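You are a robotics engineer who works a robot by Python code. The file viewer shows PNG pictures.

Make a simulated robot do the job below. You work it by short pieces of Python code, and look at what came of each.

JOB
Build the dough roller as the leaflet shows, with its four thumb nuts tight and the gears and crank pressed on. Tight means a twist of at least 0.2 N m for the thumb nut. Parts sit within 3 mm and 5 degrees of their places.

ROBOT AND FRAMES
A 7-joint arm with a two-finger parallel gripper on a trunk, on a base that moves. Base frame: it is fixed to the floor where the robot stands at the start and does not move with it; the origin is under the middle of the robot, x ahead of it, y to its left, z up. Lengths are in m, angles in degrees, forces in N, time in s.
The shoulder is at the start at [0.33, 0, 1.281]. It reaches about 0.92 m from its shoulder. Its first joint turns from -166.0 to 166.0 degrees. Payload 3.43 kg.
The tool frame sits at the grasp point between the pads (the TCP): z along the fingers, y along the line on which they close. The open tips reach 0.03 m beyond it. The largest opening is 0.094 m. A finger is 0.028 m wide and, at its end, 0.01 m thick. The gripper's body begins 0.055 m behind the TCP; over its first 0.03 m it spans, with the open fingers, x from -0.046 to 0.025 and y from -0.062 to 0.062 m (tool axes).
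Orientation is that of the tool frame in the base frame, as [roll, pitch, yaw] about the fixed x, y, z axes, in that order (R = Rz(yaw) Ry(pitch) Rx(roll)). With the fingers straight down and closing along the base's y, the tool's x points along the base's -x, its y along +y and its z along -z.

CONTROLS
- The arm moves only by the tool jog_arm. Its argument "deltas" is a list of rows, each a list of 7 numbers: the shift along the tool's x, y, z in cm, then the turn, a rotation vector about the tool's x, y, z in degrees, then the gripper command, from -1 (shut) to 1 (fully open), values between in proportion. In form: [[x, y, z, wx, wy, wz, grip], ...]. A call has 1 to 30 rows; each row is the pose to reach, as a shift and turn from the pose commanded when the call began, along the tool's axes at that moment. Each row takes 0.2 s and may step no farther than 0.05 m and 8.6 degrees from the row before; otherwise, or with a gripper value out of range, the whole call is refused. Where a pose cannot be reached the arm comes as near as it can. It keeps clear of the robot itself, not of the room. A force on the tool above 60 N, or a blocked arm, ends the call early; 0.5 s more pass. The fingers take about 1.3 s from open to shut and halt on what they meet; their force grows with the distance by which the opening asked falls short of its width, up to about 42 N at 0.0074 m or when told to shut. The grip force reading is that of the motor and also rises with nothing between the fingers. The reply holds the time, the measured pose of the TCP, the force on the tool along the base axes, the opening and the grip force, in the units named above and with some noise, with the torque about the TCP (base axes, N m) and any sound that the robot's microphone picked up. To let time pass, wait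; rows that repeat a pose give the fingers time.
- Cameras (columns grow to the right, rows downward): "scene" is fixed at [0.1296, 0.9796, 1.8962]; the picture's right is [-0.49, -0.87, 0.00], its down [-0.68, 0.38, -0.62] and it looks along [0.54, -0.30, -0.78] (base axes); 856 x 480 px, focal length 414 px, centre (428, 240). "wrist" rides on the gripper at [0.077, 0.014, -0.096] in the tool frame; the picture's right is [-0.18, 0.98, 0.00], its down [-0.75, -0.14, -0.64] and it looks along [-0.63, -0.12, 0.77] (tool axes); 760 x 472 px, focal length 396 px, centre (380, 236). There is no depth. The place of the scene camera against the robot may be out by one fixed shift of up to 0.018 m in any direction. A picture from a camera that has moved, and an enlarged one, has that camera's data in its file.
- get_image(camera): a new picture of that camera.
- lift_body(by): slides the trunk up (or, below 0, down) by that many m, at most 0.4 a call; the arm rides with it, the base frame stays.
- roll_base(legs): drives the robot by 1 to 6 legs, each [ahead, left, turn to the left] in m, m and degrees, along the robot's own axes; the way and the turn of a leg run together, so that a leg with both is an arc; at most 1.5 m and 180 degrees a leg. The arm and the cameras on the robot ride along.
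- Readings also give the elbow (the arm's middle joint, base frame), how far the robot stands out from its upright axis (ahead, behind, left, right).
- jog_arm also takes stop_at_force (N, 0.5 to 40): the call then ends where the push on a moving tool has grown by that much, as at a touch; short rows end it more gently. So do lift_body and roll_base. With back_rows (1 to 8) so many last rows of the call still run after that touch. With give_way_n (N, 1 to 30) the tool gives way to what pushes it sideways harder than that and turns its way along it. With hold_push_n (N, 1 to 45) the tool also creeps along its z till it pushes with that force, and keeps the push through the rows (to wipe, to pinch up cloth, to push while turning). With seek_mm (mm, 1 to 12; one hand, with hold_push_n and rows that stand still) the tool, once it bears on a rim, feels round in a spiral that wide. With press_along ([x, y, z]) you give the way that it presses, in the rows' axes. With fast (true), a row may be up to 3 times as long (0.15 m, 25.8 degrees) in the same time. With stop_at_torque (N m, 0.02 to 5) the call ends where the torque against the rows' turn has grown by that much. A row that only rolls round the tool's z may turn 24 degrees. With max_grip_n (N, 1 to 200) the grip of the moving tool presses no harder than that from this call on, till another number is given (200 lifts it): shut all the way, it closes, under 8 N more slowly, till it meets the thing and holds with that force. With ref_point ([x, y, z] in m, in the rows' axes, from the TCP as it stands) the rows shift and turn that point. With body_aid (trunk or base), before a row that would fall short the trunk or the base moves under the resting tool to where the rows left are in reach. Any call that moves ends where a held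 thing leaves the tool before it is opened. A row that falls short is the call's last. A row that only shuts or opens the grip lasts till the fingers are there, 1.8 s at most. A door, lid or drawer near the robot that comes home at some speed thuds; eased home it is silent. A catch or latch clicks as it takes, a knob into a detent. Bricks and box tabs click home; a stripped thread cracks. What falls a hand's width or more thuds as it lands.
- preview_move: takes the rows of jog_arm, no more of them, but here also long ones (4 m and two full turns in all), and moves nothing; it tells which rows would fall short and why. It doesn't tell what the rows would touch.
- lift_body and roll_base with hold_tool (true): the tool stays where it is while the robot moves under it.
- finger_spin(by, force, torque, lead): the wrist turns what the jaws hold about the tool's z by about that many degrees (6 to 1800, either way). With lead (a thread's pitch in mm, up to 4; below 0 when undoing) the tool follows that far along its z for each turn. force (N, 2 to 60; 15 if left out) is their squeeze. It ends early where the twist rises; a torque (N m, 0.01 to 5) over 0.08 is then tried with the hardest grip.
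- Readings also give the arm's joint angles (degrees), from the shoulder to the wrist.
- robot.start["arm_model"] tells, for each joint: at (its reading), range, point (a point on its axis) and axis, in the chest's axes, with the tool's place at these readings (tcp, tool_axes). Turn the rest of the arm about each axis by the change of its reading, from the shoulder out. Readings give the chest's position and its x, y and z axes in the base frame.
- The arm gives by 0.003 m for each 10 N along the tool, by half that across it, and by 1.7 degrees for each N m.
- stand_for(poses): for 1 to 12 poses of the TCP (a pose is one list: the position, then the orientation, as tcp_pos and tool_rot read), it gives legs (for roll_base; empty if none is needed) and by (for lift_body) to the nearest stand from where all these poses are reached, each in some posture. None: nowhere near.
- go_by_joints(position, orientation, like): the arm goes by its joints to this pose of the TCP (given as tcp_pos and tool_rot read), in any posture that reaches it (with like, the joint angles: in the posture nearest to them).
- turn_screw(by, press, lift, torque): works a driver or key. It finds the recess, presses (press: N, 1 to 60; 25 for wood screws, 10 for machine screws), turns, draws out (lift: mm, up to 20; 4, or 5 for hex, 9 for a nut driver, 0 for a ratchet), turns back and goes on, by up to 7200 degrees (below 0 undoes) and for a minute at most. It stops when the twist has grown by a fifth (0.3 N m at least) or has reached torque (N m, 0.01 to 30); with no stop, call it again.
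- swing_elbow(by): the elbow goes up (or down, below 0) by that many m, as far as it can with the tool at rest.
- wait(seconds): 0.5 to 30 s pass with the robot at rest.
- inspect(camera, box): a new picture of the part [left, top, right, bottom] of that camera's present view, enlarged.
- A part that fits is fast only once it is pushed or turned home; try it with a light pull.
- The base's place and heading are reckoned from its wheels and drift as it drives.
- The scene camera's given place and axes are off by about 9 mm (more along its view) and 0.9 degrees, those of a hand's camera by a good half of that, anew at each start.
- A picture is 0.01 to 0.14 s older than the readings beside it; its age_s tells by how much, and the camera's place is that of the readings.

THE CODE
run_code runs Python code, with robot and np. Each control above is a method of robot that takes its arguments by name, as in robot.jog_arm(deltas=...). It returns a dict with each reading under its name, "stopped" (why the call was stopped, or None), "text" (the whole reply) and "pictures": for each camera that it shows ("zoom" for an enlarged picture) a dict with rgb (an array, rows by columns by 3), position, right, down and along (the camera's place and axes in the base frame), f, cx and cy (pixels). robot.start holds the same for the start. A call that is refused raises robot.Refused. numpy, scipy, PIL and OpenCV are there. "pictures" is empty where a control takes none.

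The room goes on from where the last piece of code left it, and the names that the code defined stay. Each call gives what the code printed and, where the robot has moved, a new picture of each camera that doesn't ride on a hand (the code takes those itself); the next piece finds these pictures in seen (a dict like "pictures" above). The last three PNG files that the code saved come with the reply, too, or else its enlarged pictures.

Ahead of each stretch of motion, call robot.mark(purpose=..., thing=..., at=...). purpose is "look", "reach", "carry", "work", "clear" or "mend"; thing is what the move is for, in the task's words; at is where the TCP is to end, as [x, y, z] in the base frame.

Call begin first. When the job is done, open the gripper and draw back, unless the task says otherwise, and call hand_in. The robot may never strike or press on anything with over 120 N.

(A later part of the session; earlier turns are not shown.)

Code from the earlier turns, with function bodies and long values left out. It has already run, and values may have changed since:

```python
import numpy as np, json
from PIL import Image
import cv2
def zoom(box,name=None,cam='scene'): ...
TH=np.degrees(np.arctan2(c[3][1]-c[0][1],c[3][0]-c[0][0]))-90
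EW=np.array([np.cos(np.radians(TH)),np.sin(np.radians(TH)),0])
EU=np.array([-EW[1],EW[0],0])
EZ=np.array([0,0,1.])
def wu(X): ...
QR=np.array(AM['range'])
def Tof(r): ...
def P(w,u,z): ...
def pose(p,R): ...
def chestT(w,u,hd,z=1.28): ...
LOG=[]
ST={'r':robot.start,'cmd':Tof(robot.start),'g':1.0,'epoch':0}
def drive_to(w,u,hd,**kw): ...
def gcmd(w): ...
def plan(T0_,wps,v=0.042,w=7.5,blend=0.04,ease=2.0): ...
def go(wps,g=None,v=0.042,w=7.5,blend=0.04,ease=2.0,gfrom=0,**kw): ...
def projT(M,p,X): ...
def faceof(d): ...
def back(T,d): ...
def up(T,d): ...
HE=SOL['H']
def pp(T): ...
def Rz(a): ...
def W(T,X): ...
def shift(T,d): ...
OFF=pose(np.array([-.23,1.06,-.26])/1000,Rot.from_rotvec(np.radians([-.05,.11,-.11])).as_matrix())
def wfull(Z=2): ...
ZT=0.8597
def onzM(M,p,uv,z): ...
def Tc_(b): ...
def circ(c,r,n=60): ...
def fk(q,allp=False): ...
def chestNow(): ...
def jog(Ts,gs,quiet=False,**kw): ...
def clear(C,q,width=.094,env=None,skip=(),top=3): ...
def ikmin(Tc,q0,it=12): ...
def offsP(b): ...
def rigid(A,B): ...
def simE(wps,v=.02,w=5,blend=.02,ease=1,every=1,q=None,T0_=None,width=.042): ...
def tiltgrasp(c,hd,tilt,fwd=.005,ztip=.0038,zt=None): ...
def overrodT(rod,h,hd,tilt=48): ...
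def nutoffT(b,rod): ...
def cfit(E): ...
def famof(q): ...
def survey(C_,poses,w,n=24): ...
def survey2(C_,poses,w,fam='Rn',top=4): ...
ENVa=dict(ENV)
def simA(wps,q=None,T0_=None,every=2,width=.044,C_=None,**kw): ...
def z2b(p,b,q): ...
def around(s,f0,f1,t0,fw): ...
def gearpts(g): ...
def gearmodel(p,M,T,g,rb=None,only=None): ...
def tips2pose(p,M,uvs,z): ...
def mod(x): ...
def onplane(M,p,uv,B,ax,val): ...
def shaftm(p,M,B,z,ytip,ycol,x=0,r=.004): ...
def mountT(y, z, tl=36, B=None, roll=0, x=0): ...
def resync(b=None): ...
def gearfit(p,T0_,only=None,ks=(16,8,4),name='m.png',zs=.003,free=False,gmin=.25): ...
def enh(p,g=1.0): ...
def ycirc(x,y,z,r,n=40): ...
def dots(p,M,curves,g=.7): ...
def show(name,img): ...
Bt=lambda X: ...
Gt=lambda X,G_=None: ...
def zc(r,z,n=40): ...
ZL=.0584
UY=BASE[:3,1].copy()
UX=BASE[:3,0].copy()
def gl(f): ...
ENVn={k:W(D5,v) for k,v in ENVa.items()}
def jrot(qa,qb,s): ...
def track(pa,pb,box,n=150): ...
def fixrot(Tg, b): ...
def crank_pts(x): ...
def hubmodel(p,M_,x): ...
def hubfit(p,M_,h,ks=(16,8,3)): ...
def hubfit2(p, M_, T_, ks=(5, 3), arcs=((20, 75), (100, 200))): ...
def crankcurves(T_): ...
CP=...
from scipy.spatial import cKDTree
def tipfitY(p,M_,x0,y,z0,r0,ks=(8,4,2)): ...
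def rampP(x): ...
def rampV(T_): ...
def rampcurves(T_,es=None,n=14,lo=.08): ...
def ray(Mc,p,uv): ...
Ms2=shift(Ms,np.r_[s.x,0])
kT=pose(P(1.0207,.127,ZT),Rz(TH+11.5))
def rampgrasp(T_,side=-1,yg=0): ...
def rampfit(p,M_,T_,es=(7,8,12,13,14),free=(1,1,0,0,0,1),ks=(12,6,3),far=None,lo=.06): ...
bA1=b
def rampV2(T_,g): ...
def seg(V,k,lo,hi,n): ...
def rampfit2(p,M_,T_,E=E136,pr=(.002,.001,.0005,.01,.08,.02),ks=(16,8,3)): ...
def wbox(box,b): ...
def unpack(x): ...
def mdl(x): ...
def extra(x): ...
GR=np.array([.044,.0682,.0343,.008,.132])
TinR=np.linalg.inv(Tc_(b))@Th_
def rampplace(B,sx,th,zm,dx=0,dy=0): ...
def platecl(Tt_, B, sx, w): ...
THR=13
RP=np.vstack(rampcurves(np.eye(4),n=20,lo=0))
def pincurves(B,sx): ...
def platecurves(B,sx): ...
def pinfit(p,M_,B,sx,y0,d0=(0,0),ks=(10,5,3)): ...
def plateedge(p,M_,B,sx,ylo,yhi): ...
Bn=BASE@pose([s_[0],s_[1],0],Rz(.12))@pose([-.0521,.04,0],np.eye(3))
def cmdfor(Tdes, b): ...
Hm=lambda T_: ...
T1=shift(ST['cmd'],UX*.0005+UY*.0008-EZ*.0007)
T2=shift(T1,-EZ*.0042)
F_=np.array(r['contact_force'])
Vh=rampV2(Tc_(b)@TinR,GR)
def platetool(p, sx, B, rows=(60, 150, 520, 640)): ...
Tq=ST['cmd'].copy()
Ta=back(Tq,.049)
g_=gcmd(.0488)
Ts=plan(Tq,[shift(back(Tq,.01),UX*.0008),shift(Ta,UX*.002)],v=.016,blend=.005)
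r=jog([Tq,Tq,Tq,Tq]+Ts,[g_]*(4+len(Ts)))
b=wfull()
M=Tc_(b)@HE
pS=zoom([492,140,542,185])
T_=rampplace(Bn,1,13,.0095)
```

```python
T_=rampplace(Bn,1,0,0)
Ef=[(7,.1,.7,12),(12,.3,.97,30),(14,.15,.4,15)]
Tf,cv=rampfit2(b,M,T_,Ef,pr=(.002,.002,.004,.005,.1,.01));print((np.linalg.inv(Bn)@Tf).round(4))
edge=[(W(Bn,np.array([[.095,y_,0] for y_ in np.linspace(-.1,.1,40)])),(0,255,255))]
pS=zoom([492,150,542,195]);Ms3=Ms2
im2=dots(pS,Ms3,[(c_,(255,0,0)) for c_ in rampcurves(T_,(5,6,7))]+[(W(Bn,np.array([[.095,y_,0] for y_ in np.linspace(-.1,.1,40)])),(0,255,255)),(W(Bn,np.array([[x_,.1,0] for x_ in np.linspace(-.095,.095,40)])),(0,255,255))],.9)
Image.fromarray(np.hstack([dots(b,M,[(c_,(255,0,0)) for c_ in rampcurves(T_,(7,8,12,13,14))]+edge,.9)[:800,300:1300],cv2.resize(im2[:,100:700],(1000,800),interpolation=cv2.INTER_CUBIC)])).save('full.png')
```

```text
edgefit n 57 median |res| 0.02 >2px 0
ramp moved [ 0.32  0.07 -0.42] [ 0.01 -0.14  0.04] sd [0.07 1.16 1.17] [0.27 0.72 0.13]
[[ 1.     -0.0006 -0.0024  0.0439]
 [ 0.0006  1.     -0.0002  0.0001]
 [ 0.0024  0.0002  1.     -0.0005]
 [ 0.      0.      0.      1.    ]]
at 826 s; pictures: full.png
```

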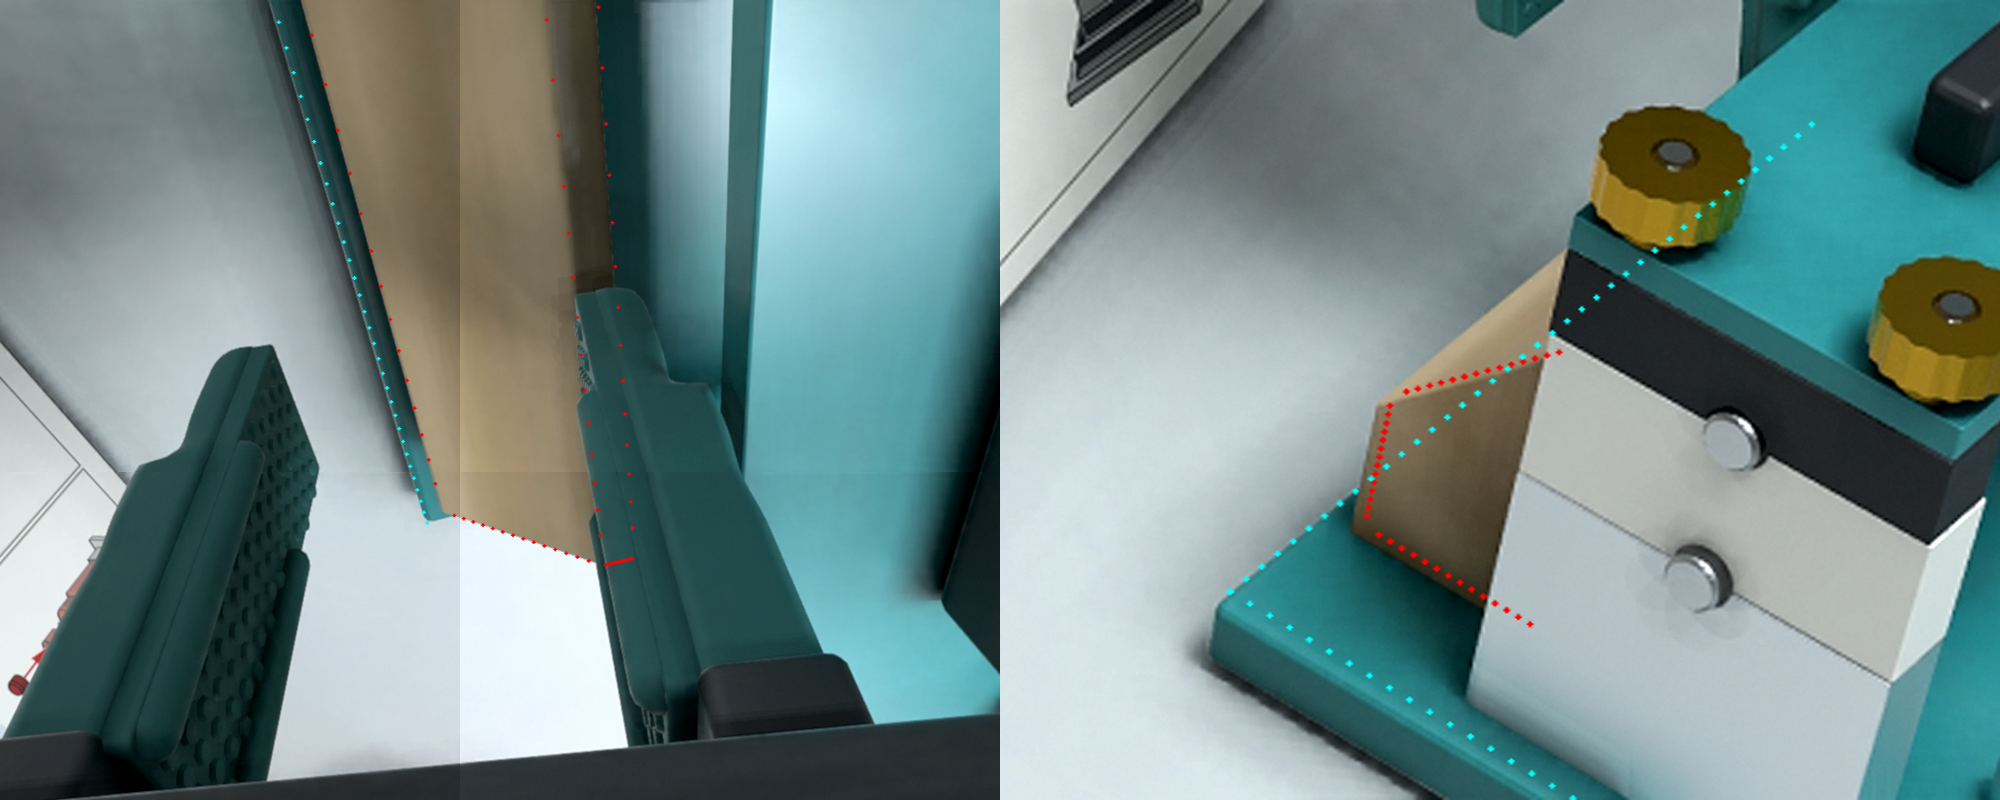

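```python
XH=.0083
# far ramp from the wrist picture at the near ramp and from the scene camera
TRB=pose(P(1.1055,.0885,ZT),Rz(TH-.5))
Image.fromarray(dots(bA1,Tc_(bA1)@HE,[(c_,(255,0,0)) for c_ in rampcurves(TRB)],.9)[:700,:500]).save('ul.png')
ENVn.pop('rampA',None);ENVa.pop('rampA',None)
ENVn['rampA']=np.vstack(rampcurves(rampplace(Bn,1,0,0),n=14,lo=0));ENVn['rampB']=np.vstack(rampcurves(TRB,n=14,lo=0))
ENVn['crank']=W(mountT(-.127,ZL,B=Bn),CP)
TgB=rampgrasp(TRB,yg=-.003);TinB=pose([.004,0,0],np.eye(3))@TinR
TeF=rampplace(Bn,-1,THR,.01)@np.linalg.inv(TinB);print(wu(TgB[:3,3]),wu(TeF[:3,3]),faceof(-TeF[:3,0]))
print(wu(chestNow()[:3,3]),ST['r']['robot x, y, heading'])
```

```text
[1.1275 0.0853 0.9162] [ 0.7867 -0.1811  0.9412] -91.38024242758553
[ 0.5114 -0.3184  1.3291] [0.2685, -0.0637, -15.1]
at 826 s; pictures: ul.png
```

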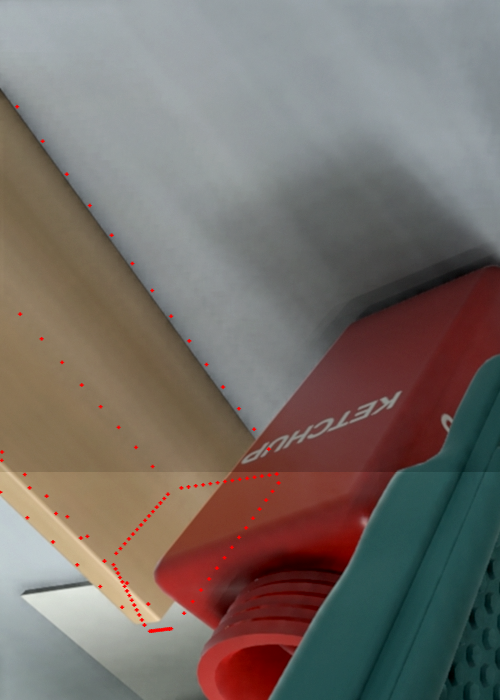

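```python
TRB=pose(P(1.1065,.0845,ZT),Rz(TH-.5));ENVn['rampB']=np.vstack(rampcurves(TRB,n=14,lo=0))
TgB=rampgrasp(TRB,yg=-.002);TinB=pose([.004,0,0],np.eye(3))@TinR
TeF=rampplace(Bn,-1,THR,.01)@np.linalg.inv(TinB)
def simN(wps,Ce,q,T0_,width=.044,every=3,skip=(),quiet=False,**kw):
    Ts=plan(T0_,wps,**kw);worst=(9,);q=np.array(q,float);mm=999
    for i,T_ in enumerate(Ts):
        q,e_=ikmin(np.linalg.inv(Ce)@T_,q,5);c=clear(Ce,q,width,env=ENVn,top=2,skip=skip);worst=min(worst,c[0]);m_=np.minimum(q-QR[:,0],QR[:,1]-q).min();mm=min(mm,m_)
        if not quiet and(i%every==0 or i==len(Ts)-1) or e_>.002: print('  ',wu(T_[:3,3]).round(3),q.round(0),'elb',wu(W(Ce,fk(q,True)[1][3])).round(2),round(e_,3) or '',c)
    print('  rows',len(Ts),'worst',worst,'margin',round(mm));return q
C=chestNow();q0=np.array(ST['r']['joint angles'],float)
Tu=shift(ST['cmd'],EZ*.095+UX*.012)
qu=simN([Tu],C,q0,ST['cmd'],.049,skip=('rampA',))
for sw,su,hd in((.485,.07,-32.8),(.47,.045,-32.8),(.50,.11,-32.8)):
    Cn=chestT(sw,su,hd,C[2,3]);Tn=Cn@np.linalg.inv(C)@Tu;print('stand',sw,su,hd,'tool rides to',wu(Tn[:3,3]))
    qp=simN([pose(P(1.10,.088,1.075),TgB[:3,:3]),up(TgB,.068),TgB],Cn,qu,Tn,.062,every=5,skip=('rampB',),blend=[.05,.001])
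    for sg in(1,-1):
        R0=TgB[:3,:3]
        way=[up(TgB,.145),pose(P(.99,.06,1.07),Rz(sg*25)@R0),pose(P(.85,0.0,1.07),Rz(sg*100)@R0),pose(P(.762,-.09,1.02),Rz(sg*170)@R0),shift(TeF,-UX*.024+EZ*.027),TeF]
        print(' turn',sg);qq=simN(way,Cn,qp,TgB,.044,every=8,skip=('rampB',),blend=[.03,.05,.06,.05,.001])
```

```text
er', 'ketchup')]
   [0.863 0.001 1.066] [  35.   97. -105.  138.   83.  -75. -115.] elb [ 0.66 -0.26  1.36]  [(0.058, 'finger', 'asm'), (0.108, 'body', 'asm')]
   [ 0.782 -0.072  1.03 ] [  49.  103. -120.  146.   72.  -62. -172.] elb [ 0.57 -0.29  1.4 ] 0.04 [(0.008, 'finger', 'asm'), (0.068, 'finger', 'asm')]
   [ 0.773 -0.086  1.022] [  47.  111. -129.  146.   68.  -51. -172.] elb [ 0.58 -0.27  1.44] 0.071 [(0.01, 'finger', 'asm'), (0.062, 'body', 'asm')]
   [ 0.766 -0.106  1.011] [  39.  121. -145.  144.   58.  -34. -172.] elb [ 0.61 -0.24  1.5 ] 0.075 [(0.016, 'finger', 'asm'), (0.052, 'body', 'asm')]
   [ 0.762 -0.139  0.992] [  36.  124. -147.  141.   42.  -23. -172.] elb [ 0.62 -0.23  1.51] 0.092 [(0.0, 'finger', 'asm'), (0.019, 'finger', 'asm')]
   [ 0.763 -0.176  0.971] [  40.  121. -147.  135.   28.  -18. -172.] elb [ 0.6  -0.24  1.49] 0.133 [(0.0, 'finger', 'asm'), (0.0, 'finger', 'asm')]
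   [ 0.78  -0.181  0.949] [  39.  118. -147.  131.   27.  -18. -172.] elb [ 0.61 -0.25  1.47] 0.146 [(0.0, 'finger', 'asm'), (0.0, 'finger', 'asm')]
   [ 0.787 -0.181  0.941] [  38.  116. -147.  130.   28.  -18. -172.] elb [ 0.62 -0.25  1.47] 0.149 [(0.0, 'finger', 'asm'), (0.0, 'finger', 'asm')]
  rows 31 worst (0.0, 'finger', 'asm') margin 0
 turn -1
   [1.128 0.082 0.927] [  -8.   78. -106.   63.   86.  -71.  -48.] elb [ 0.83 -0.05  1.24]  [(0.021, 'body', 'ketchup'), (0.023, 'cam', 'leafS')]
   [0.974 0.052 1.07 ] [  19.   94. -102.  117.   88.  -78.   11.] elb [ 0.74 -0.2   1.34]  [(0.079, 'finger', 'ketchup'), (0.082, 'finger', 'ketchup')]
   [0.862 0.001 1.066] [  36.   93. -104.  138.   82.  -78.   75.] elb [ 0.65 -0.26  1.34]  [(0.058, 'finger', 'asm'), (0.108, 'body', 'asm')]
   [ 0.781 -0.073  1.03 ] [  56.   88. -111.  146.   71.  -80.  125.] elb [ 0.53 -0.3   1.3 ]  [(0.021, 'finger', 'asm'), (0.055, 'finger', 'asm')]
   [ 0.787 -0.181  0.941] [  70.   78. -120.  131.   54.  -69.  129.] elb [ 0.44 -0.29  1.23]  [(0.0, 'finger', 'asm'), (0.003, 'body', 'asm')]
  rows 31 worst (0.0, 'finger', 'asm') margin 1
stand 0.47 0.045 -32.8 tool rides to [0.9195 0.1708 1.0861]
   [0.928 0.167 1.086] [  1.  94. -98. 113.  99. -83. -11.] elb [ 0.8  -0.13  1.35]  [(0.074, 'finger', 'ketchup'), (0.135, 'finger', 'ketchup')]
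   [1.094 0.092 1.063] [  -4.   90. -100.   80.   92.  -81.  -38.] elb [ 0.81 -0.1   1.32]  [(0.051, 'finger', 'ketchup'), (0.063, 'body', 'leafD')]
   [1.128 0.082 0.916] [ -15.   76. -104.   54.   87.  -70.  -51.] elb [ 0.82 -0.03  1.23]  [(0.015, 'body', 'ketchup'), (0.023, 'cam', 'leafS')]
  rows 11 worst (0.015, 'body', 'ketchup') margin 30
 turn 1
   [1.128 0.082 0.927] [ -14.   77. -104.   56.   87.  -71.  -50.] elb [ 0.82 -0.03  1.24]  [(0.021, 'body', 'ketchup'), (0.023, 'cam', 'leafS')]
   [0.974 0.052 1.07 ] [  14.   93. -101.  113.   88.  -78.  -59.] elb [ 0.75 -0.2   1.34]  [(0.063, 'finger', 'ketchup'), (0.101, 'finger', 'ketchup')]
   [0.863 0.001 1.066] [  31.   96. -105.  135.   84.  -75. -112.] elb [ 0.67 -0.27  1.36]  [(0.058, 'finger', 'asm'), (0.108, 'body', 'asm')]
   [ 0.782 -0.072  1.03 ] [  45.  101. -118.  145.   73.  -65. -172.] elb [ 0.58 -0.31  1.38] 0.02 [(0.008, 'finger', 'asm'), (0.068, 'finger', 'asm')]
   [ 0.773 -0.086  1.022] [  44.  107. -125.  145.   69.  -57. -172.] elb [ 0.58 -0.3   1.42] 0.056 [(0.01, 'finger', 'asm'), (0.062, 'body', 'asm')]
   [ 0.766 -0.106  1.011] [  39.  116. -138.  145.   62.  -41. -172.] elb [ 0.6  -0.28  1.47] 0.073 [(0.016, 'finger', 'asm'), (0.052, 'body', 'asm')]
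   [ 0.762 -0.139  0.992] [  34.  121. -147.  141.   45.  -27. -172.] elb [ 0.62 -0.25  1.49] 0.059 [(0.0, 'finger', 'asm'), (0.041, 'finger', 'asm')]
   [ 0.763 -0.176  0.971] [  38.  119. -147.  136.   32.  -22. -172.] elb [ 0.6  -0.27  1.48] 0.107 [(0.001, 'finger', 'asm'), (0.01, 'finger', 'asm')]
   [ 0.78  -0.181  0.949] [  36.  116. -147.  132.   31.  -22. -172.] elb [ 0.61 -0.27  1.46] 0.121 [(0.0, 'finger', 'asm'), (0.0, 'finger', 'asm')]
   [ 0.787 -0.181  0.941] [  35.  115. -147.  130.   31.  -21. -172.] elb [ 0.62 -0.27  1.46] 0.124 [(0.0, 'finger', 'asm'), (0.0, 'finger', 'asm')]
  rows 31 worst (0.0, 'finger', 'asm') margin 0
 turn -1
   [1.128 0.082 0.927] [ -14.   77. -104.   56.   87.  -71.  -50.] elb [ 0.82 -0.03  1.24]  [(0.021, 'body', 'ketchup'), (0.023, 'cam', 'leafS')]
   [0.974 0.052 1.07 ] [  14.   93. -101.  113.   88.  -78.   12.] elb [ 0.75 -0.2   1.34]  [(0.079, 'finger', 'ketchup'), (0.082, 'finger', 'ketchup')]
   [0.862 0.001 1.066] [  31.   93. -103.  136.   83.  -78.   78.] elb [ 0.67 -0.27  1.34]  [(0.058, 'finger', 'asm'), (0.108, 'body', 'asm')]
   [ 0.781 -0.073  1.03 ] [  50.   88. -111.  145.   71.  -80.  130.] elb [ 0.55 -0.32  1.3 ]  [(0.021, 'finger', 'asm'), (0.055, 'finger', 'asm')]
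   [ 0.787 -0.181  0.941] [  65.   78. -121.  132.   53.  -69.  134.] elb [ 0.45 -0.31  1.23]  [(0.0, 'finger', 'asm'), (0.003, 'body', 'asm')]
  rows 31 worst (0.0, 'finger', 'asm') margin 2
stand 0.5 0.11 -32.8 tool rides to [0.9495 0.2358 1.0861]
   [0.957 0.229 1.086] [  2.  94. -98. 114.  99. -83. -11.] elb [ 0.83 -0.07  1.35]  [(0.095, 'finger', 'ketchup'), (0.135, 'finger', 'ketchup')]
   [1.093 0.098 1.066] [   6.   91. -100.   90.   92.  -80.  -38.] elb [ 0.81 -0.09  1.33]  [(0.054, 'finger', 'ketchup'), (0.06, 'body', 'leafD')]
   [1.128 0.082 0.916] [  -3.   78. -107.   68.   84.  -70.  -49.] elb [ 0.83 -0.04  1.24]  [(0.015, 'body', 'ketchup'), (0.023, 'cam', 'leafS')]
  rows 11 worst (0.015, 'body', 'ketchup') margin 30
 turn 1
   [1.128 0.082 0.927] [  -2.   79. -107.   69.   85.  -70.  -48.] elb [ 0.83 -0.04  1.25]  [(0.021, 'body', 'ketchup'), (0.023, 'cam', 'leafS')]
   [0.974 0.052 1.07 ] [  24.   94. -102.  119.   88.  -78.  -63.] elb [ 0.73 -0.18  1.35]  [(0.063, 'finger', 'ketchup'), (0.101, 'finger', 'ketchup')]
   [0.863 0.001 1.066] [  42.   97. -106.  139.   83.  -74. -121.] elb [ 0.63 -0.24  1.37]  [(0.058, 'finger', 'asm'), (0.108, 'body', 'asm')]
   [ 0.791 -0.061  1.036] [  54.  103. -117.  145.   75.  -64. -172.] elb [ 0.55 -0.25  1.4 ] 0.036 [(0.009, 'finger', 'asm'), (0.068, 'finger', 'asm')]
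   [ 0.782 -0.072  1.03 ] [  53.  110. -124.  145.   73.  -54. -172.] elb [ 0.56 -0.24  1.44] 0.072 [(0.007, 'finger', 'asm'), (0.067, 'finger', 'asm')]
   [ 0.773 -0.086  1.022] [  46.  120. -137.  144.   68.  -39. -172.] elb [ 0.59 -0.21  1.49] 0.093 [(0.011, 'finger', 'asm'), (0.062, 'body', 'asm')]
   [ 0.766 -0.106  1.011] [  36.  124. -147.  142.   56.  -21. -172.] elb [ 0.64 -0.19  1.51] 0.088 [(0.016, 'finger', 'asm'), (0.054, 'body', 'asm')]
   [ 0.762 -0.139  0.992] [  37.  124. -147.  139.   39.  -14. -172.] elb [ 0.63 -0.19  1.51] 0.153 [(0.036, 'finger', 'asm'), (0.04, 'finger', 'asm')]
   [ 0.763 -0.176  0.971] [  43.  124. -147.  133.   23.  -11. -172.] elb [ 0.6  -0.2   1.51] 0.174 [(0.0, 'finger', 'asm'), (0.015, 'finger', 'asm')]
   [ 0.78  -0.181  0.949] [  41.  120. -147.  128.   22.  -12. -172.] elb [ 0.61 -0.21  1.49] 0.184 [(0.0, 'finger', 'asm'), (0.013, 'finger', 'asm')]
   [ 0.787 -0.181  0.941] [  40.  119. -147.  127.   23.  -12. -172.] elb [ 0.62 -0.21  1.48] 0.187 [(0.0, 'finger', 'asm'), (0.018, 'finger', 'asm')]
  rows 31 worst (0.0, 'finger', 'asm') margin 0
 turn -1
   [1.128 0.082 0.927] [  -2.   79. -107.   69.   85.  -70.  -48.] elb [ 0.83 -0.04  1.25]  [(0.021, 'body', 'ketchup'), (0.023, 'cam', 'leafS')]
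   [0.974 0.052 1.07 ] [  25.   94. -102.  119.   88.  -78.    8.] elb [ 0.73 -0.18  1.35]  [(0.079, 'finger', 'ketchup'), (0.082, 'finger', 'ketchup')]
   [0.862 0.001 1.066] [  43.   94. -104.  139.   82.  -78.   69.] elb [ 0.63 -0.24  1.34]  [(0.058, 'finger', 'asm'), (0.108, 'body', 'asm')]
   [ 0.781 -0.073  1.03 ] [  62.   88. -111.  145.   72.  -79.  117.] elb [ 0.5  -0.26  1.31]  [(0.021, 'finger', 'asm'), (0.055, 'finger', 'asm')]
   [ 0.787 -0.181  0.941] [  74.   78. -118.  128.   57.  -68.  121.] elb [ 0.43 -0.24  1.23]  [(0.0, 'finger', 'asm'), (0.003, 'body', 'asm')]
  rows 31 worst (0.0, 'finger', 'asm') margin 2
at 826 s; pictures: none, as the robot has not moved
```

```python
p=seen['scene'];im=p['rgb'].copy()
def foot(cw,cu,hd,col):
    T_=pose(P(cw,cu,0),Rz(TH+hd));X_=W(T_,np.array([[x_,y_,0] for x_,y_ in[(-.45,s) for s in np.linspace(-.3,.3,15)]+[(s,sg*.32) for s in np.linspace(-.45,.36,20) for sg in(1,-1)]+[(.36,s) for s in np.linspace(-.3,.3,15)]]))
    for q_ in projT(Ms2,p,X_): cv2.circle(im,tuple(np.round(q_).astype(int)+[0,0]),2,col,-1)
im=cv2.copyMakeBorder(im,0,250,0,0,cv2.BORDER_CONSTANT)
foot(.236,-.142,-32.8,(255,0,0));foot(.195,.307,-32.8,(0,0,255));foot(.153,.345,0,(255,255,0))
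Image.fromarray(im).save('ul.png')
for sw,su,hd in((.47,.13,-32.8),):
    Cn=chestT(sw,su,hd,C[2,3]);Tn=Cn@np.linalg.inv(C)@Tu;print('stand',sw,su,hd,'tool rides to',wu(Tn[:3,3]))
    qp=simN([pose(P(1.10,.088,1.075),TgB[:3,:3]),up(TgB,.068),TgB],Cn,qu,Tn,.062,every=3,skip=('rampB',),blend=[.05,.001])
    R0=TgB[:3,:3]
    way=[up(TgB,.145),pose(P(.99,.06,1.065),Rz(-25)@R0),pose(P(.86,0.03,1.035),Rz(-110)@R0),pose(P(.765,-.04,.995),Rz(-178)@R0),shift(TeF,-UX*.024+EZ*.027),TeF]
    qq=simN(way,Cn,qp,TgB,.044,every=2,skip=('rampB',),blend=[.03,.05,.06,.04,.001])
    for T_ in plan(TgB,way,blend=[.03,.05,.06,.04,.001])[::2]:
        Xc=W(T_@TinB,RP);print(wu(T_[:3,3]).round(3),'low',round(Xc[:,2].min()-ZT,3),[(round(float(cKDTree(ENVn[k]).query(Xc)[0].min()),3),k) for k in('ketchup','asm','leafS','leafD')])
```

```text
stand 0.47 0.13 -32.8 tool rides to [0.9195 0.2558 1.0861]
   [0.927 0.249 1.086] [  2.  94. -98. 113.  99. -83. -11.] elb [ 0.8  -0.05  1.35]  [(0.118, 'finger', 'ketchup'), (0.138, 'finger', 'pumpparts')]
   [1.007 0.175 1.081] [  5.  93. -99. 101.  96. -83. -27.] elb [ 0.79 -0.07  1.34]  [(0.066, 'finger', 'ketchup'), (0.08, 'finger', 'ketchup')]
   [1.093 0.096 1.065] [   3.   90. -100.   80.   92.  -81.  -45.] elb [ 0.79 -0.06  1.32]  [(0.053, 'finger', 'ketchup'), (0.06, 'body', 'leafD')]
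   [1.128 0.082 0.956] [  -5.   80. -104.   59.   88.  -73.  -56.] elb [ 0.81 -0.01  1.26]  [(0.024, 'cam', 'leafS'), (0.03, 'finger', 'ketchup')]
   [1.128 0.082 0.916] [  -8.   76. -105.   53.   87.  -70.  -59.] elb [0.81 0.01 1.23]  [(0.015, 'body', 'ketchup'), (0.023, 'cam', 'leafS')]
  rows 12 worst (0.015, 'body', 'ketchup') margin 30
   [1.128 0.082 0.927] [  -7.   77. -104.   55.   88.  -71.  -58.] elb [0.81 0.01 1.24]  [(0.021, 'body', 'ketchup'), (0.023, 'cam', 'leafS')]
   [1.128 0.082 0.999] [  -3.   84. -102.   64.   90.  -76.  -54.] elb [ 0.81 -0.02  1.28]  [(0.036, 'cam', 'leafS'), (0.039, 'finger', 'ketchup')]
   [1.097 0.077 1.062] [   4.   90. -100.   79.   92.  -80.  -42.] elb [ 0.79 -0.06  1.32]  [(0.057, 'finger', 'ketchup'), (0.077, 'body', 'leafD')]
   [1.02  0.065 1.064] [  16.   92. -101.  101.   90.  -78.  -17.] elb [ 0.74 -0.13  1.34]  [(0.055, 'finger', 'ketchup'), (0.065, 'finger', 'ketchup')]
   [0.98  0.057 1.061] [  22.   93. -102.  110.   88.  -78.    1.] elb [ 0.71 -0.15  1.34]  [(0.067, 'finger', 'ketchup'), (0.07, 'finger', 'ketchup')]
   [0.952 0.051 1.056] [  25.   92. -103.  116.   86.  -77.   19.] elb [ 0.7  -0.17  1.34]  [(0.079, 'finger', 'ketchup'), (0.083, 'finger', 'ketchup')]
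   [0.929 0.046 1.051] [  29.   92. -104.  121.   85.  -77.   35.] elb [ 0.68 -0.18  1.33]  [(0.09, 'finger', 'ketchup'), (0.097, 'finger', 'ketchup')]
   [0.907 0.041 1.046] [  32.   91. -105.  125.   83.  -77.   51.] elb [ 0.66 -0.19  1.33]  [(0.091, 'finger', 'asm'), (0.1, 'finger', 'ketchup')]
   [0.884 0.034 1.04 ] [  35.   91. -106.  129.   80.  -77.   67.] elb [ 0.64 -0.2   1.32]  [(0.085, 'finger', 'asm'), (0.099, 'body', 'asm')]
   [0.862 0.025 1.033] [  39.   89. -107.  132.   78.  -78.   82.] elb [ 0.62 -0.21  1.31]  [(0.078, 'finger', 'asm'), (0.083, 'body', 'asm')]
   [0.841 0.014 1.026] [  43.   88. -108.  135.   76.  -79.   96.] elb [ 0.6  -0.22  1.31]  [(0.063, 'finger', 'asm'), (0.07, 'body', 'asm')]
   [0.82  0.    1.018] [  47.   87. -110.  137.   73.  -79.  109.] elb [ 0.57 -0.23  1.29]  [(0.062, 'finger', 'asm'), (0.062, 'body', 'asm')]
   [ 0.799 -0.015  1.009] [  51.   85. -111.  139.   70.  -80.  122.] elb [ 0.54 -0.23  1.28]  [(0.058, 'body', 'asm'), (0.067, 'finger', 'asm')]
   [ 0.778 -0.034  1.   ] [  57.   83. -113.  140.   67.  -81.  133.] elb [ 0.51 -0.24  1.27]  [(0.041, 'body', 'asm'), (0.051, 'finger', 'asm')]
   [ 0.764 -0.094  0.985] [  66.   82. -115.  137.   63.  -77.  132.] elb [ 0.45 -0.24  1.26]  [(0.02, 'finger', 'asm'), (0.027, 'body', 'asm')]
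   [ 0.763 -0.175  0.969] [  73.   81. -115.  128.   63.  -68.  119.] elb [ 0.4  -0.23  1.26]  [(0.018, 'finger', 'asm'), (0.032, 'body', 'asm')]
   [ 0.787 -0.181  0.941] [  69.   78. -116.  122.   61.  -67.  119.] elb [ 0.43 -0.23  1.24]  [(0.0, 'finger', 'asm'), (0.003, 'body', 'asm')]
  rows 33 worst (0.0, 'finger', 'asm') margin 7
[1.128 0.082 0.927] low 0.008 [(0.053, 'ketchup'), (0.229, 'asm'), (0.067, 'leafS'), (0.042, 'leafD')]
[1.128 0.082 0.999] low 0.081 [(0.053, 'ketchup'), (0.227, 'asm'), (0.06, 'leafS'), (0.04, 'leafD')]
[1.097 0.077 1.062] low 0.144 [(0.044, 'ketchup'), (0.194, 'asm'), (0.054, 'leafS'), (0.049, 'leafD')]
[1.02  0.065 1.064] low 0.145 [(0.023, 'ketchup'), (0.128, 'asm'), (0.102, 'leafS'), (0.094, 'leafD')]
[0.98  0.057 1.061] low 0.142 [(0.019, 'ketchup'), (0.102, 'asm'), (0.141, 'leafS'), (0.125, 'leafD')]
[0.952 0.051 1.056] low 0.138 [(0.021, 'ketchup'), (0.087, 'asm'), (0.151, 'leafS'), (0.147, 'leafD')]
[0.929 0.046 1.051] low 0.132 [(0.032, 'ketchup'), (0.091, 'asm'), (0.144, 'leafS'), (0.161, 'leafD')]
[0.907 0.041 1.046] low 0.127 [(0.044, 'ketchup'), (0.097, 'asm'), (0.143, 'leafS'), (0.179, 'leafD')]
[0.884 0.034 1.04 ] low 0.121 [(0.066, 'ketchup'), (0.1, 'asm'), (0.15, 'leafS'), (0.203, 'leafD')]
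[0.862 0.025 1.033] low 0.115 [(0.097, 'ketchup'), (0.075, 'asm'), (0.165, 'leafS'), (0.232, 'leafD')]
[0.841 0.014 1.026] low 0.108 [(0.135, 'ketchup'), (0.05, 'asm'), (0.174, 'leafS'), (0.266, 'leafD')]
[0.82  0.    1.018] low 0.1 [(0.175, 'ketchup'), (0.028, 'asm'), (0.189, 'leafS'), (0.296, 'leafD')]
[ 0.799 -0.015  1.009] low 0.091 [(0.205, 'ketchup'), (0.013, 'asm'), (0.213, 'leafS'), (0.309, 'leafD')]
[ 0.778 -0.034  1.   ] low 0.081 [(0.219, 'ketchup'), (0.011, 'asm'), (0.244, 'leafS'), (0.318, 'leafD')]
[ 0.764 -0.094  0.985] low 0.065 [(0.243, 'ketchup'), (0.03, 'asm'), (0.259, 'leafS'), (0.35, 'leafD')]
[ 0.763 -0.175  0.969] low 0.049 [(0.29, 'ketchup'), (0.028, 'asm'), (0.257, 'leafS'), (0.401, 'leafD')]
[ 0.787 -0.181  0.941] low 0.02 [(0.278, 'ketchup'), (0.006, 'asm'), (0.229, 'leafS'), (0.387, 'leafD')]
at 826 s; pictures: ul.png
```

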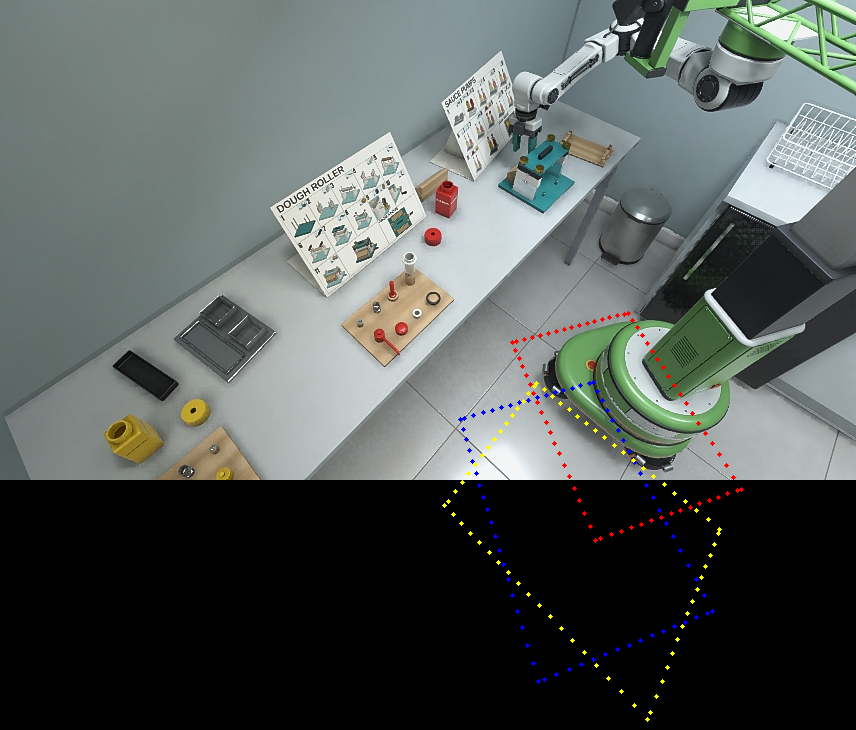

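```python
robot.mark(purpose='clear',thing='wooden ramp',at=list(map(float,Tu[:3,3])))
r=go([Tu],g=gcmd(.062),gfrom=.5,v=.04)
robot.mark(purpose='reach',thing='second wooden ramp',at=list(map(float,TgB[:3,3])))
r=drive_to(.195,.307,-32.8)
ST['cmd']=Tof(r)@OFF
b=wfull();resync(b);M=Tc_(b)@HE
kc_=[(ENVn['ketchup'][::7],(0,255,0)),(ENVn['leafD'][::3],(0,0,255)),(ENVn['pumpparts'][::9],(255,255,0))]
Image.fromarray(b['rgb']).save('full.png')
```

```text
t=827.6 wu=[ 0.961  -0.1908  1.0847] rot=[170.6, 0.1, -74.2] F=[-0.5, 0.9, -1.0] M=[-0.02, -0.01, -0.02] w=0.062 gf=0.2
  q=[1.1, 93.5, -98.2, 114.4, 99.2, -82.4, -9.3] elbow=[ 0.84 -0.5   1.35] chestz=1.3318 
  off target mm [-0.7  1.9 -0.8] deg [ 0.13 -0.02  0.03]
t=831.1 wu=[0.918  0.2608 1.0851] rot=[170.6, 0.0, -74.3] F=[-0.1, 0.5, 0.3] M=[0.01, 0.0, -0.01] w=0.062 gf=0.1
  q=[1.1, 93.5, -98.2, 114.4, 99.2, -82.4, -9.3] elbow=[ 0.8  -0.04  1.35] chestz=1.3316 
stand [0.1893 0.3122 0.    ] -32.93071533269958 [0.77, 0.449, 0.416, 0.301]
pic 144 pic-cmd mm [ 2.1 -1.5 -0.3]
at 831 s; pictures: scene, full.png
```

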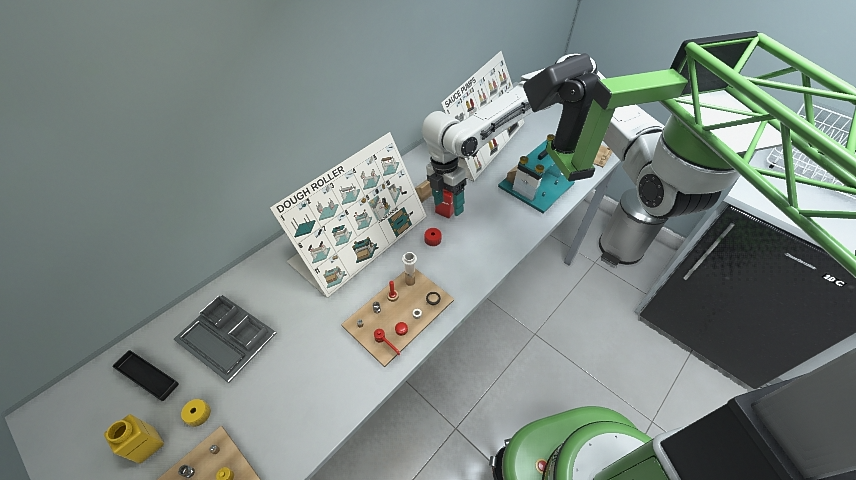

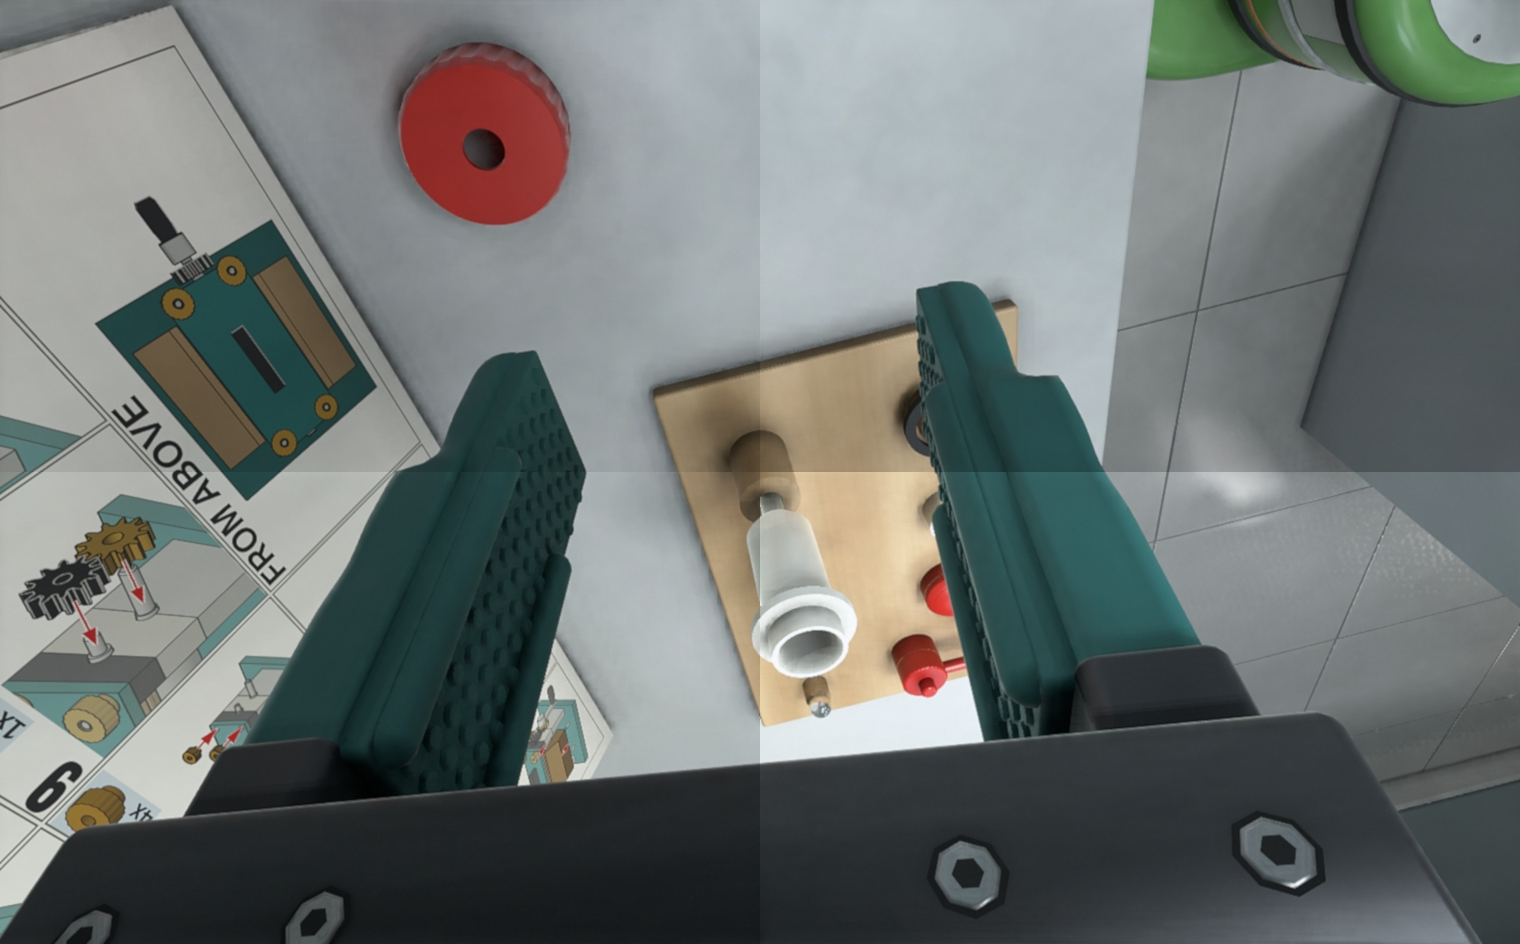

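```python
def tri(obs):
    A=np.zeros((3,3));c=np.zeros(3)
    for M_,p,uv in obs:
        o,d=ray(M_,p,uv);d=d/np.linalg.norm(d);Q=np.eye(3)-np.outer(d,d);A+=Q;c+=Q@o
    return np.linalg.solve(A,c)
cap=tri([(Tc_(LOG[135])@HE,LOG[135],(719,661)),(Tc_(LOG[138])@HE,LOG[138],(720,719)),(Ms2,seen['scene'],(433,233))]);print(wu(cap))
for h in(.025,.03,.035):
    o=onzM(Tc_(LOG[135])@HE,LOG[135],(719,661),ZT+h);n=onzM(M,b,(484,149),ZT+h);print(h,wu(o),wu(n),wu(n-o)*1000)
LD=np.array([wu(x_) for x_ in ENVn['leafD']]);print('leafD corner model',LD[LD[:,2]<.862][np.argmin(LD[LD[:,2]<.862][:,1])],'seen',wu(onzM(M,b,(175,5),ZT)))
```

```text
[0.971  0.2481 0.8879]
0.025 [0.9728 0.2532 0.8847] [0.9763 0.2513 0.8847] [ 3.5036 -1.8202  0.    ]
0.03 [0.9711 0.2466 0.8897] [0.9751 0.2502 0.8897] [4.0608 3.5411 0.    ]
0.035 [0.9694 0.2401 0.8947] [0.974  0.249  0.8947] [4.618  8.9024 0.    ]
leafD corner model [1.0525 0.1911 0.8594] seen [1.0548 0.1925 0.8597]
at 831 s; pictures: none, as the robot has not moved
```

```python
D6=pose(EW*.0037+EU*.0015,np.eye(3))
ENVn={k:W(D6,v) for k,v in ENVn.items()};TRB=D6@TRB;B6=D6@Bn
C=chestNow();q0=np.array(ST['r']['joint angles'],float)
TgB=rampgrasp(TRB,yg=-.003);TpB=up(TgB,.085)
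way=[pose(P(1.105,.09,1.075),TgB[:3,:3]),TpB]
qp=simN(way,C,q0,ST['cmd'],.062,every=2,skip=('rampB',),blend=[.05])
r=go(way,blend=[.05],ease=2.5,v=.038)
b=wfull();M=Tc_(b)@HE
Image.fromarray(dots(b,M,[(c_,(255,0,0)) for c_ in rampcurves(TRB)]+[(W(D6@kT,circ([0,0,.122],.0195,30)),(0,255,0))],.9)).save('full.png')
```

```text
[0.925 0.254 1.085] [  1.  94. -98. 113.  99. -83. -11.] elb [ 0.8  -0.04  1.35]  [(0.122, 'finger', 'ketchup'), (0.135, 'finger', 'pumpparts')]
   [0.977 0.206 1.082] [  4.  93. -99. 106.  97. -83. -21.] elb [ 0.79 -0.06  1.35]  [(0.076, 'finger', 'ketchup'), (0.11, 'finger', 'ketchup')]
   [1.037 0.152 1.079] [   5.   92. -100.   94.   95.  -82.  -33.] elb [ 0.79 -0.06  1.34]  [(0.067, 'finger', 'ketchup'), (0.067, 'finger', 'ketchup')]
   [1.096 0.1   1.068] [   2.   90. -100.   79.   93.  -81.  -46.] elb [ 0.79 -0.05  1.33]  [(0.056, 'finger', 'ketchup'), (0.061, 'body', 'leafD')]
   [1.129 0.084 1.011] [  -3.   85. -102.   64.   90.  -77.  -55.] elb [ 0.81 -0.02  1.29]  [(0.031, 'finger', 'ketchup'), (0.043, 'cam', 'leafS')]
   [1.132 0.083 1.001] [  -4.   84. -102.   61.   90.  -76.  -56.] elb [ 0.81 -0.01  1.28]  [(0.031, 'finger', 'ketchup'), (0.036, 'cam', 'leafS')]
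  rows 10 worst (0.031, 'finger', 'ketchup') margin 30
t=833.7 wu=[1.1322 0.0821 0.9992] rot=[179.8, 0.4, -72.8] F=[0.5, 0.1, 0.2] M=[0.03, -0.01, 0.02] w=0.062 gf=0.1
  q=[-4.4, 83.9, -102.2, 61.2, 90.8, -76.4, -56.3] elbow=[ 0.81 -0.01  1.28] chestz=1.33 
  off target mm [-1.1 -0.4 -1.7] deg [0.2  0.32 0.18]
pic 145 pic-cmd mm [-0.8 -1.6 -0.9]
at 834 s; pictures: scene, full.png
```

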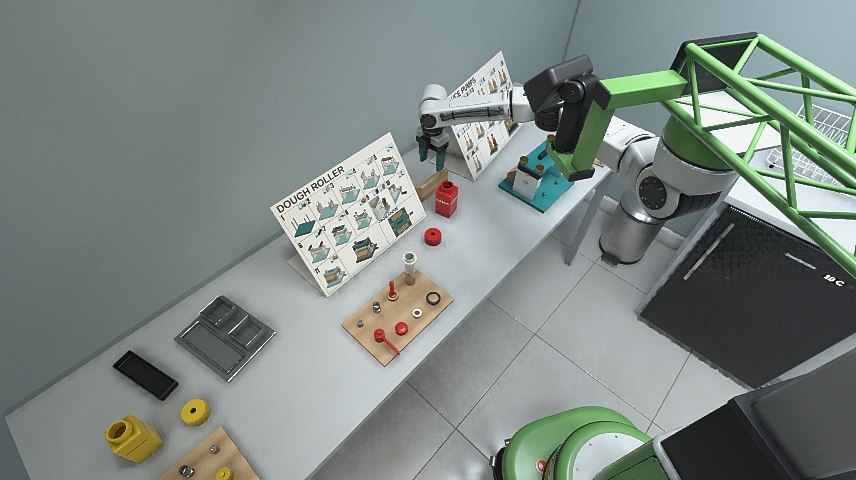

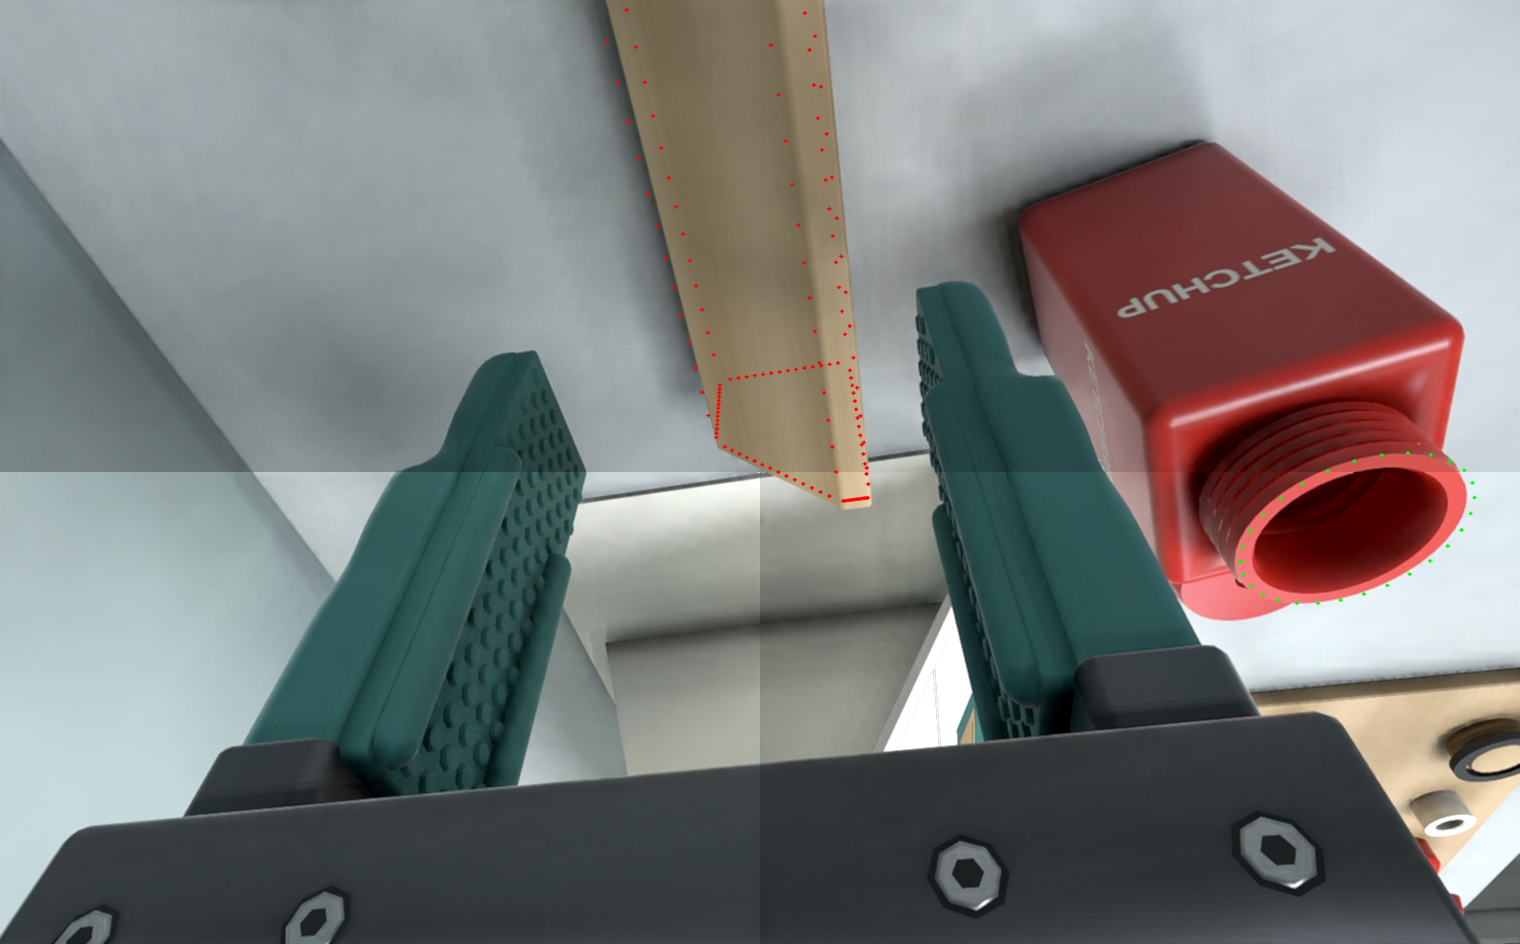

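```python
TRB1,cv=rampfit2(b,M,TRB,[(7,.1,.9,12),(8,.2,.8,5),(12,.3,.97,30),(14,.25,.97,30)],pr=(.003,.004,1e-6,1e-5,1e-5,.02));print(wu(TRB1[:3,3]),faceof(TRB1[:3,0]))
TgB=cmdfor(up(rampgrasp(TRB1,yg=-.0052),.0003),b)
qp=simN([TgB],C,ST['r']['joint angles'],ST['cmd'],.062,every=9,skip=('rampB',))
r=go([TgB],v=.027,ease=2.5,stop_at_force=4)
b=wfull();M=Tc_(b)@HE;bB2=b
TRB2,cv=rampfit2(b,M,TRB1,[(1,.5,.9,10),(4,.05,.2,8),(7,.05,.35,8),(12,.02,.97,30),(14,.02,.7,20)],pr=(.003,.003,.001,1e-5,1e-5,.02));print(wu(TRB2[:3,3]),faceof(TRB2[:3,0]),pp(np.linalg.inv(Tc_(b))@TRB2))
Image.fromarray(dots(b,M,[(c_,(255,0,0)) for c_ in rampcurves(TRB2,(1,2,3,4,7,12,13,14),n=20,lo=.01)],.9)).save('full.png')
```

```text
edgefit n 77 median |res| 0.17 >2px 0
ramp moved [-1.35  2.81  0.  ] [ 0.   -0.   -0.97] sd [0.05 0.2  0.  ] [0.  0.  0.1]
[1.1089 0.0892 0.8597] -1.4708881401940501
   [1.132 0.083 0.994] [  -5.   83. -103.   61.   90.  -76.  -56.] elb [ 0.81 -0.01  1.28]  [(0.031, 'finger', 'ketchup'), (0.034, 'cam', 'leafS')]
   [1.131 0.083 0.917] [  -9.   76. -105.   51.   88.  -70.  -59.] elb [0.81 0.02 1.23]  [(0.014, 'body', 'ketchup'), (0.023, 'cam', 'leafS')]
  rows 5 worst (0.014, 'body', 'ketchup') margin 39
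t=837.6 wu=[1.1303 0.0833 0.9156] rot=[-179.8, -0.1, -73.9] F=[-0.9, 0.4, 1.0] M=[-0.01, 0.02, 0.03] w=0.062 gf=0.0
  q=[-9.0, 76.1, -104.1, 50.8, 87.7, -70.4, -59.5] elbow=[0.81 0.02 1.23] chestz=1.3304 
  off target mm [-1.5  0.1 -0.6] deg [-0.03  0.08  0.12]
pic 146 pic-cmd mm [0.2 0.9 0.4]
edgefit n 71 median |res| 0.16 >2px 0
ramp moved [-0.79 -0.98  0.32] [-0.   -0.    0.17] sd [0.04 0.06 0.13] [0.   0.   0.05]
[1.1081 0.0882 0.86  ] -1.3048386133027436 (array([-4.36, 22.78, 56.47]), array([-179.84,    0.01,  -90.06]))
at 838 s; pictures: scene, full.png
```

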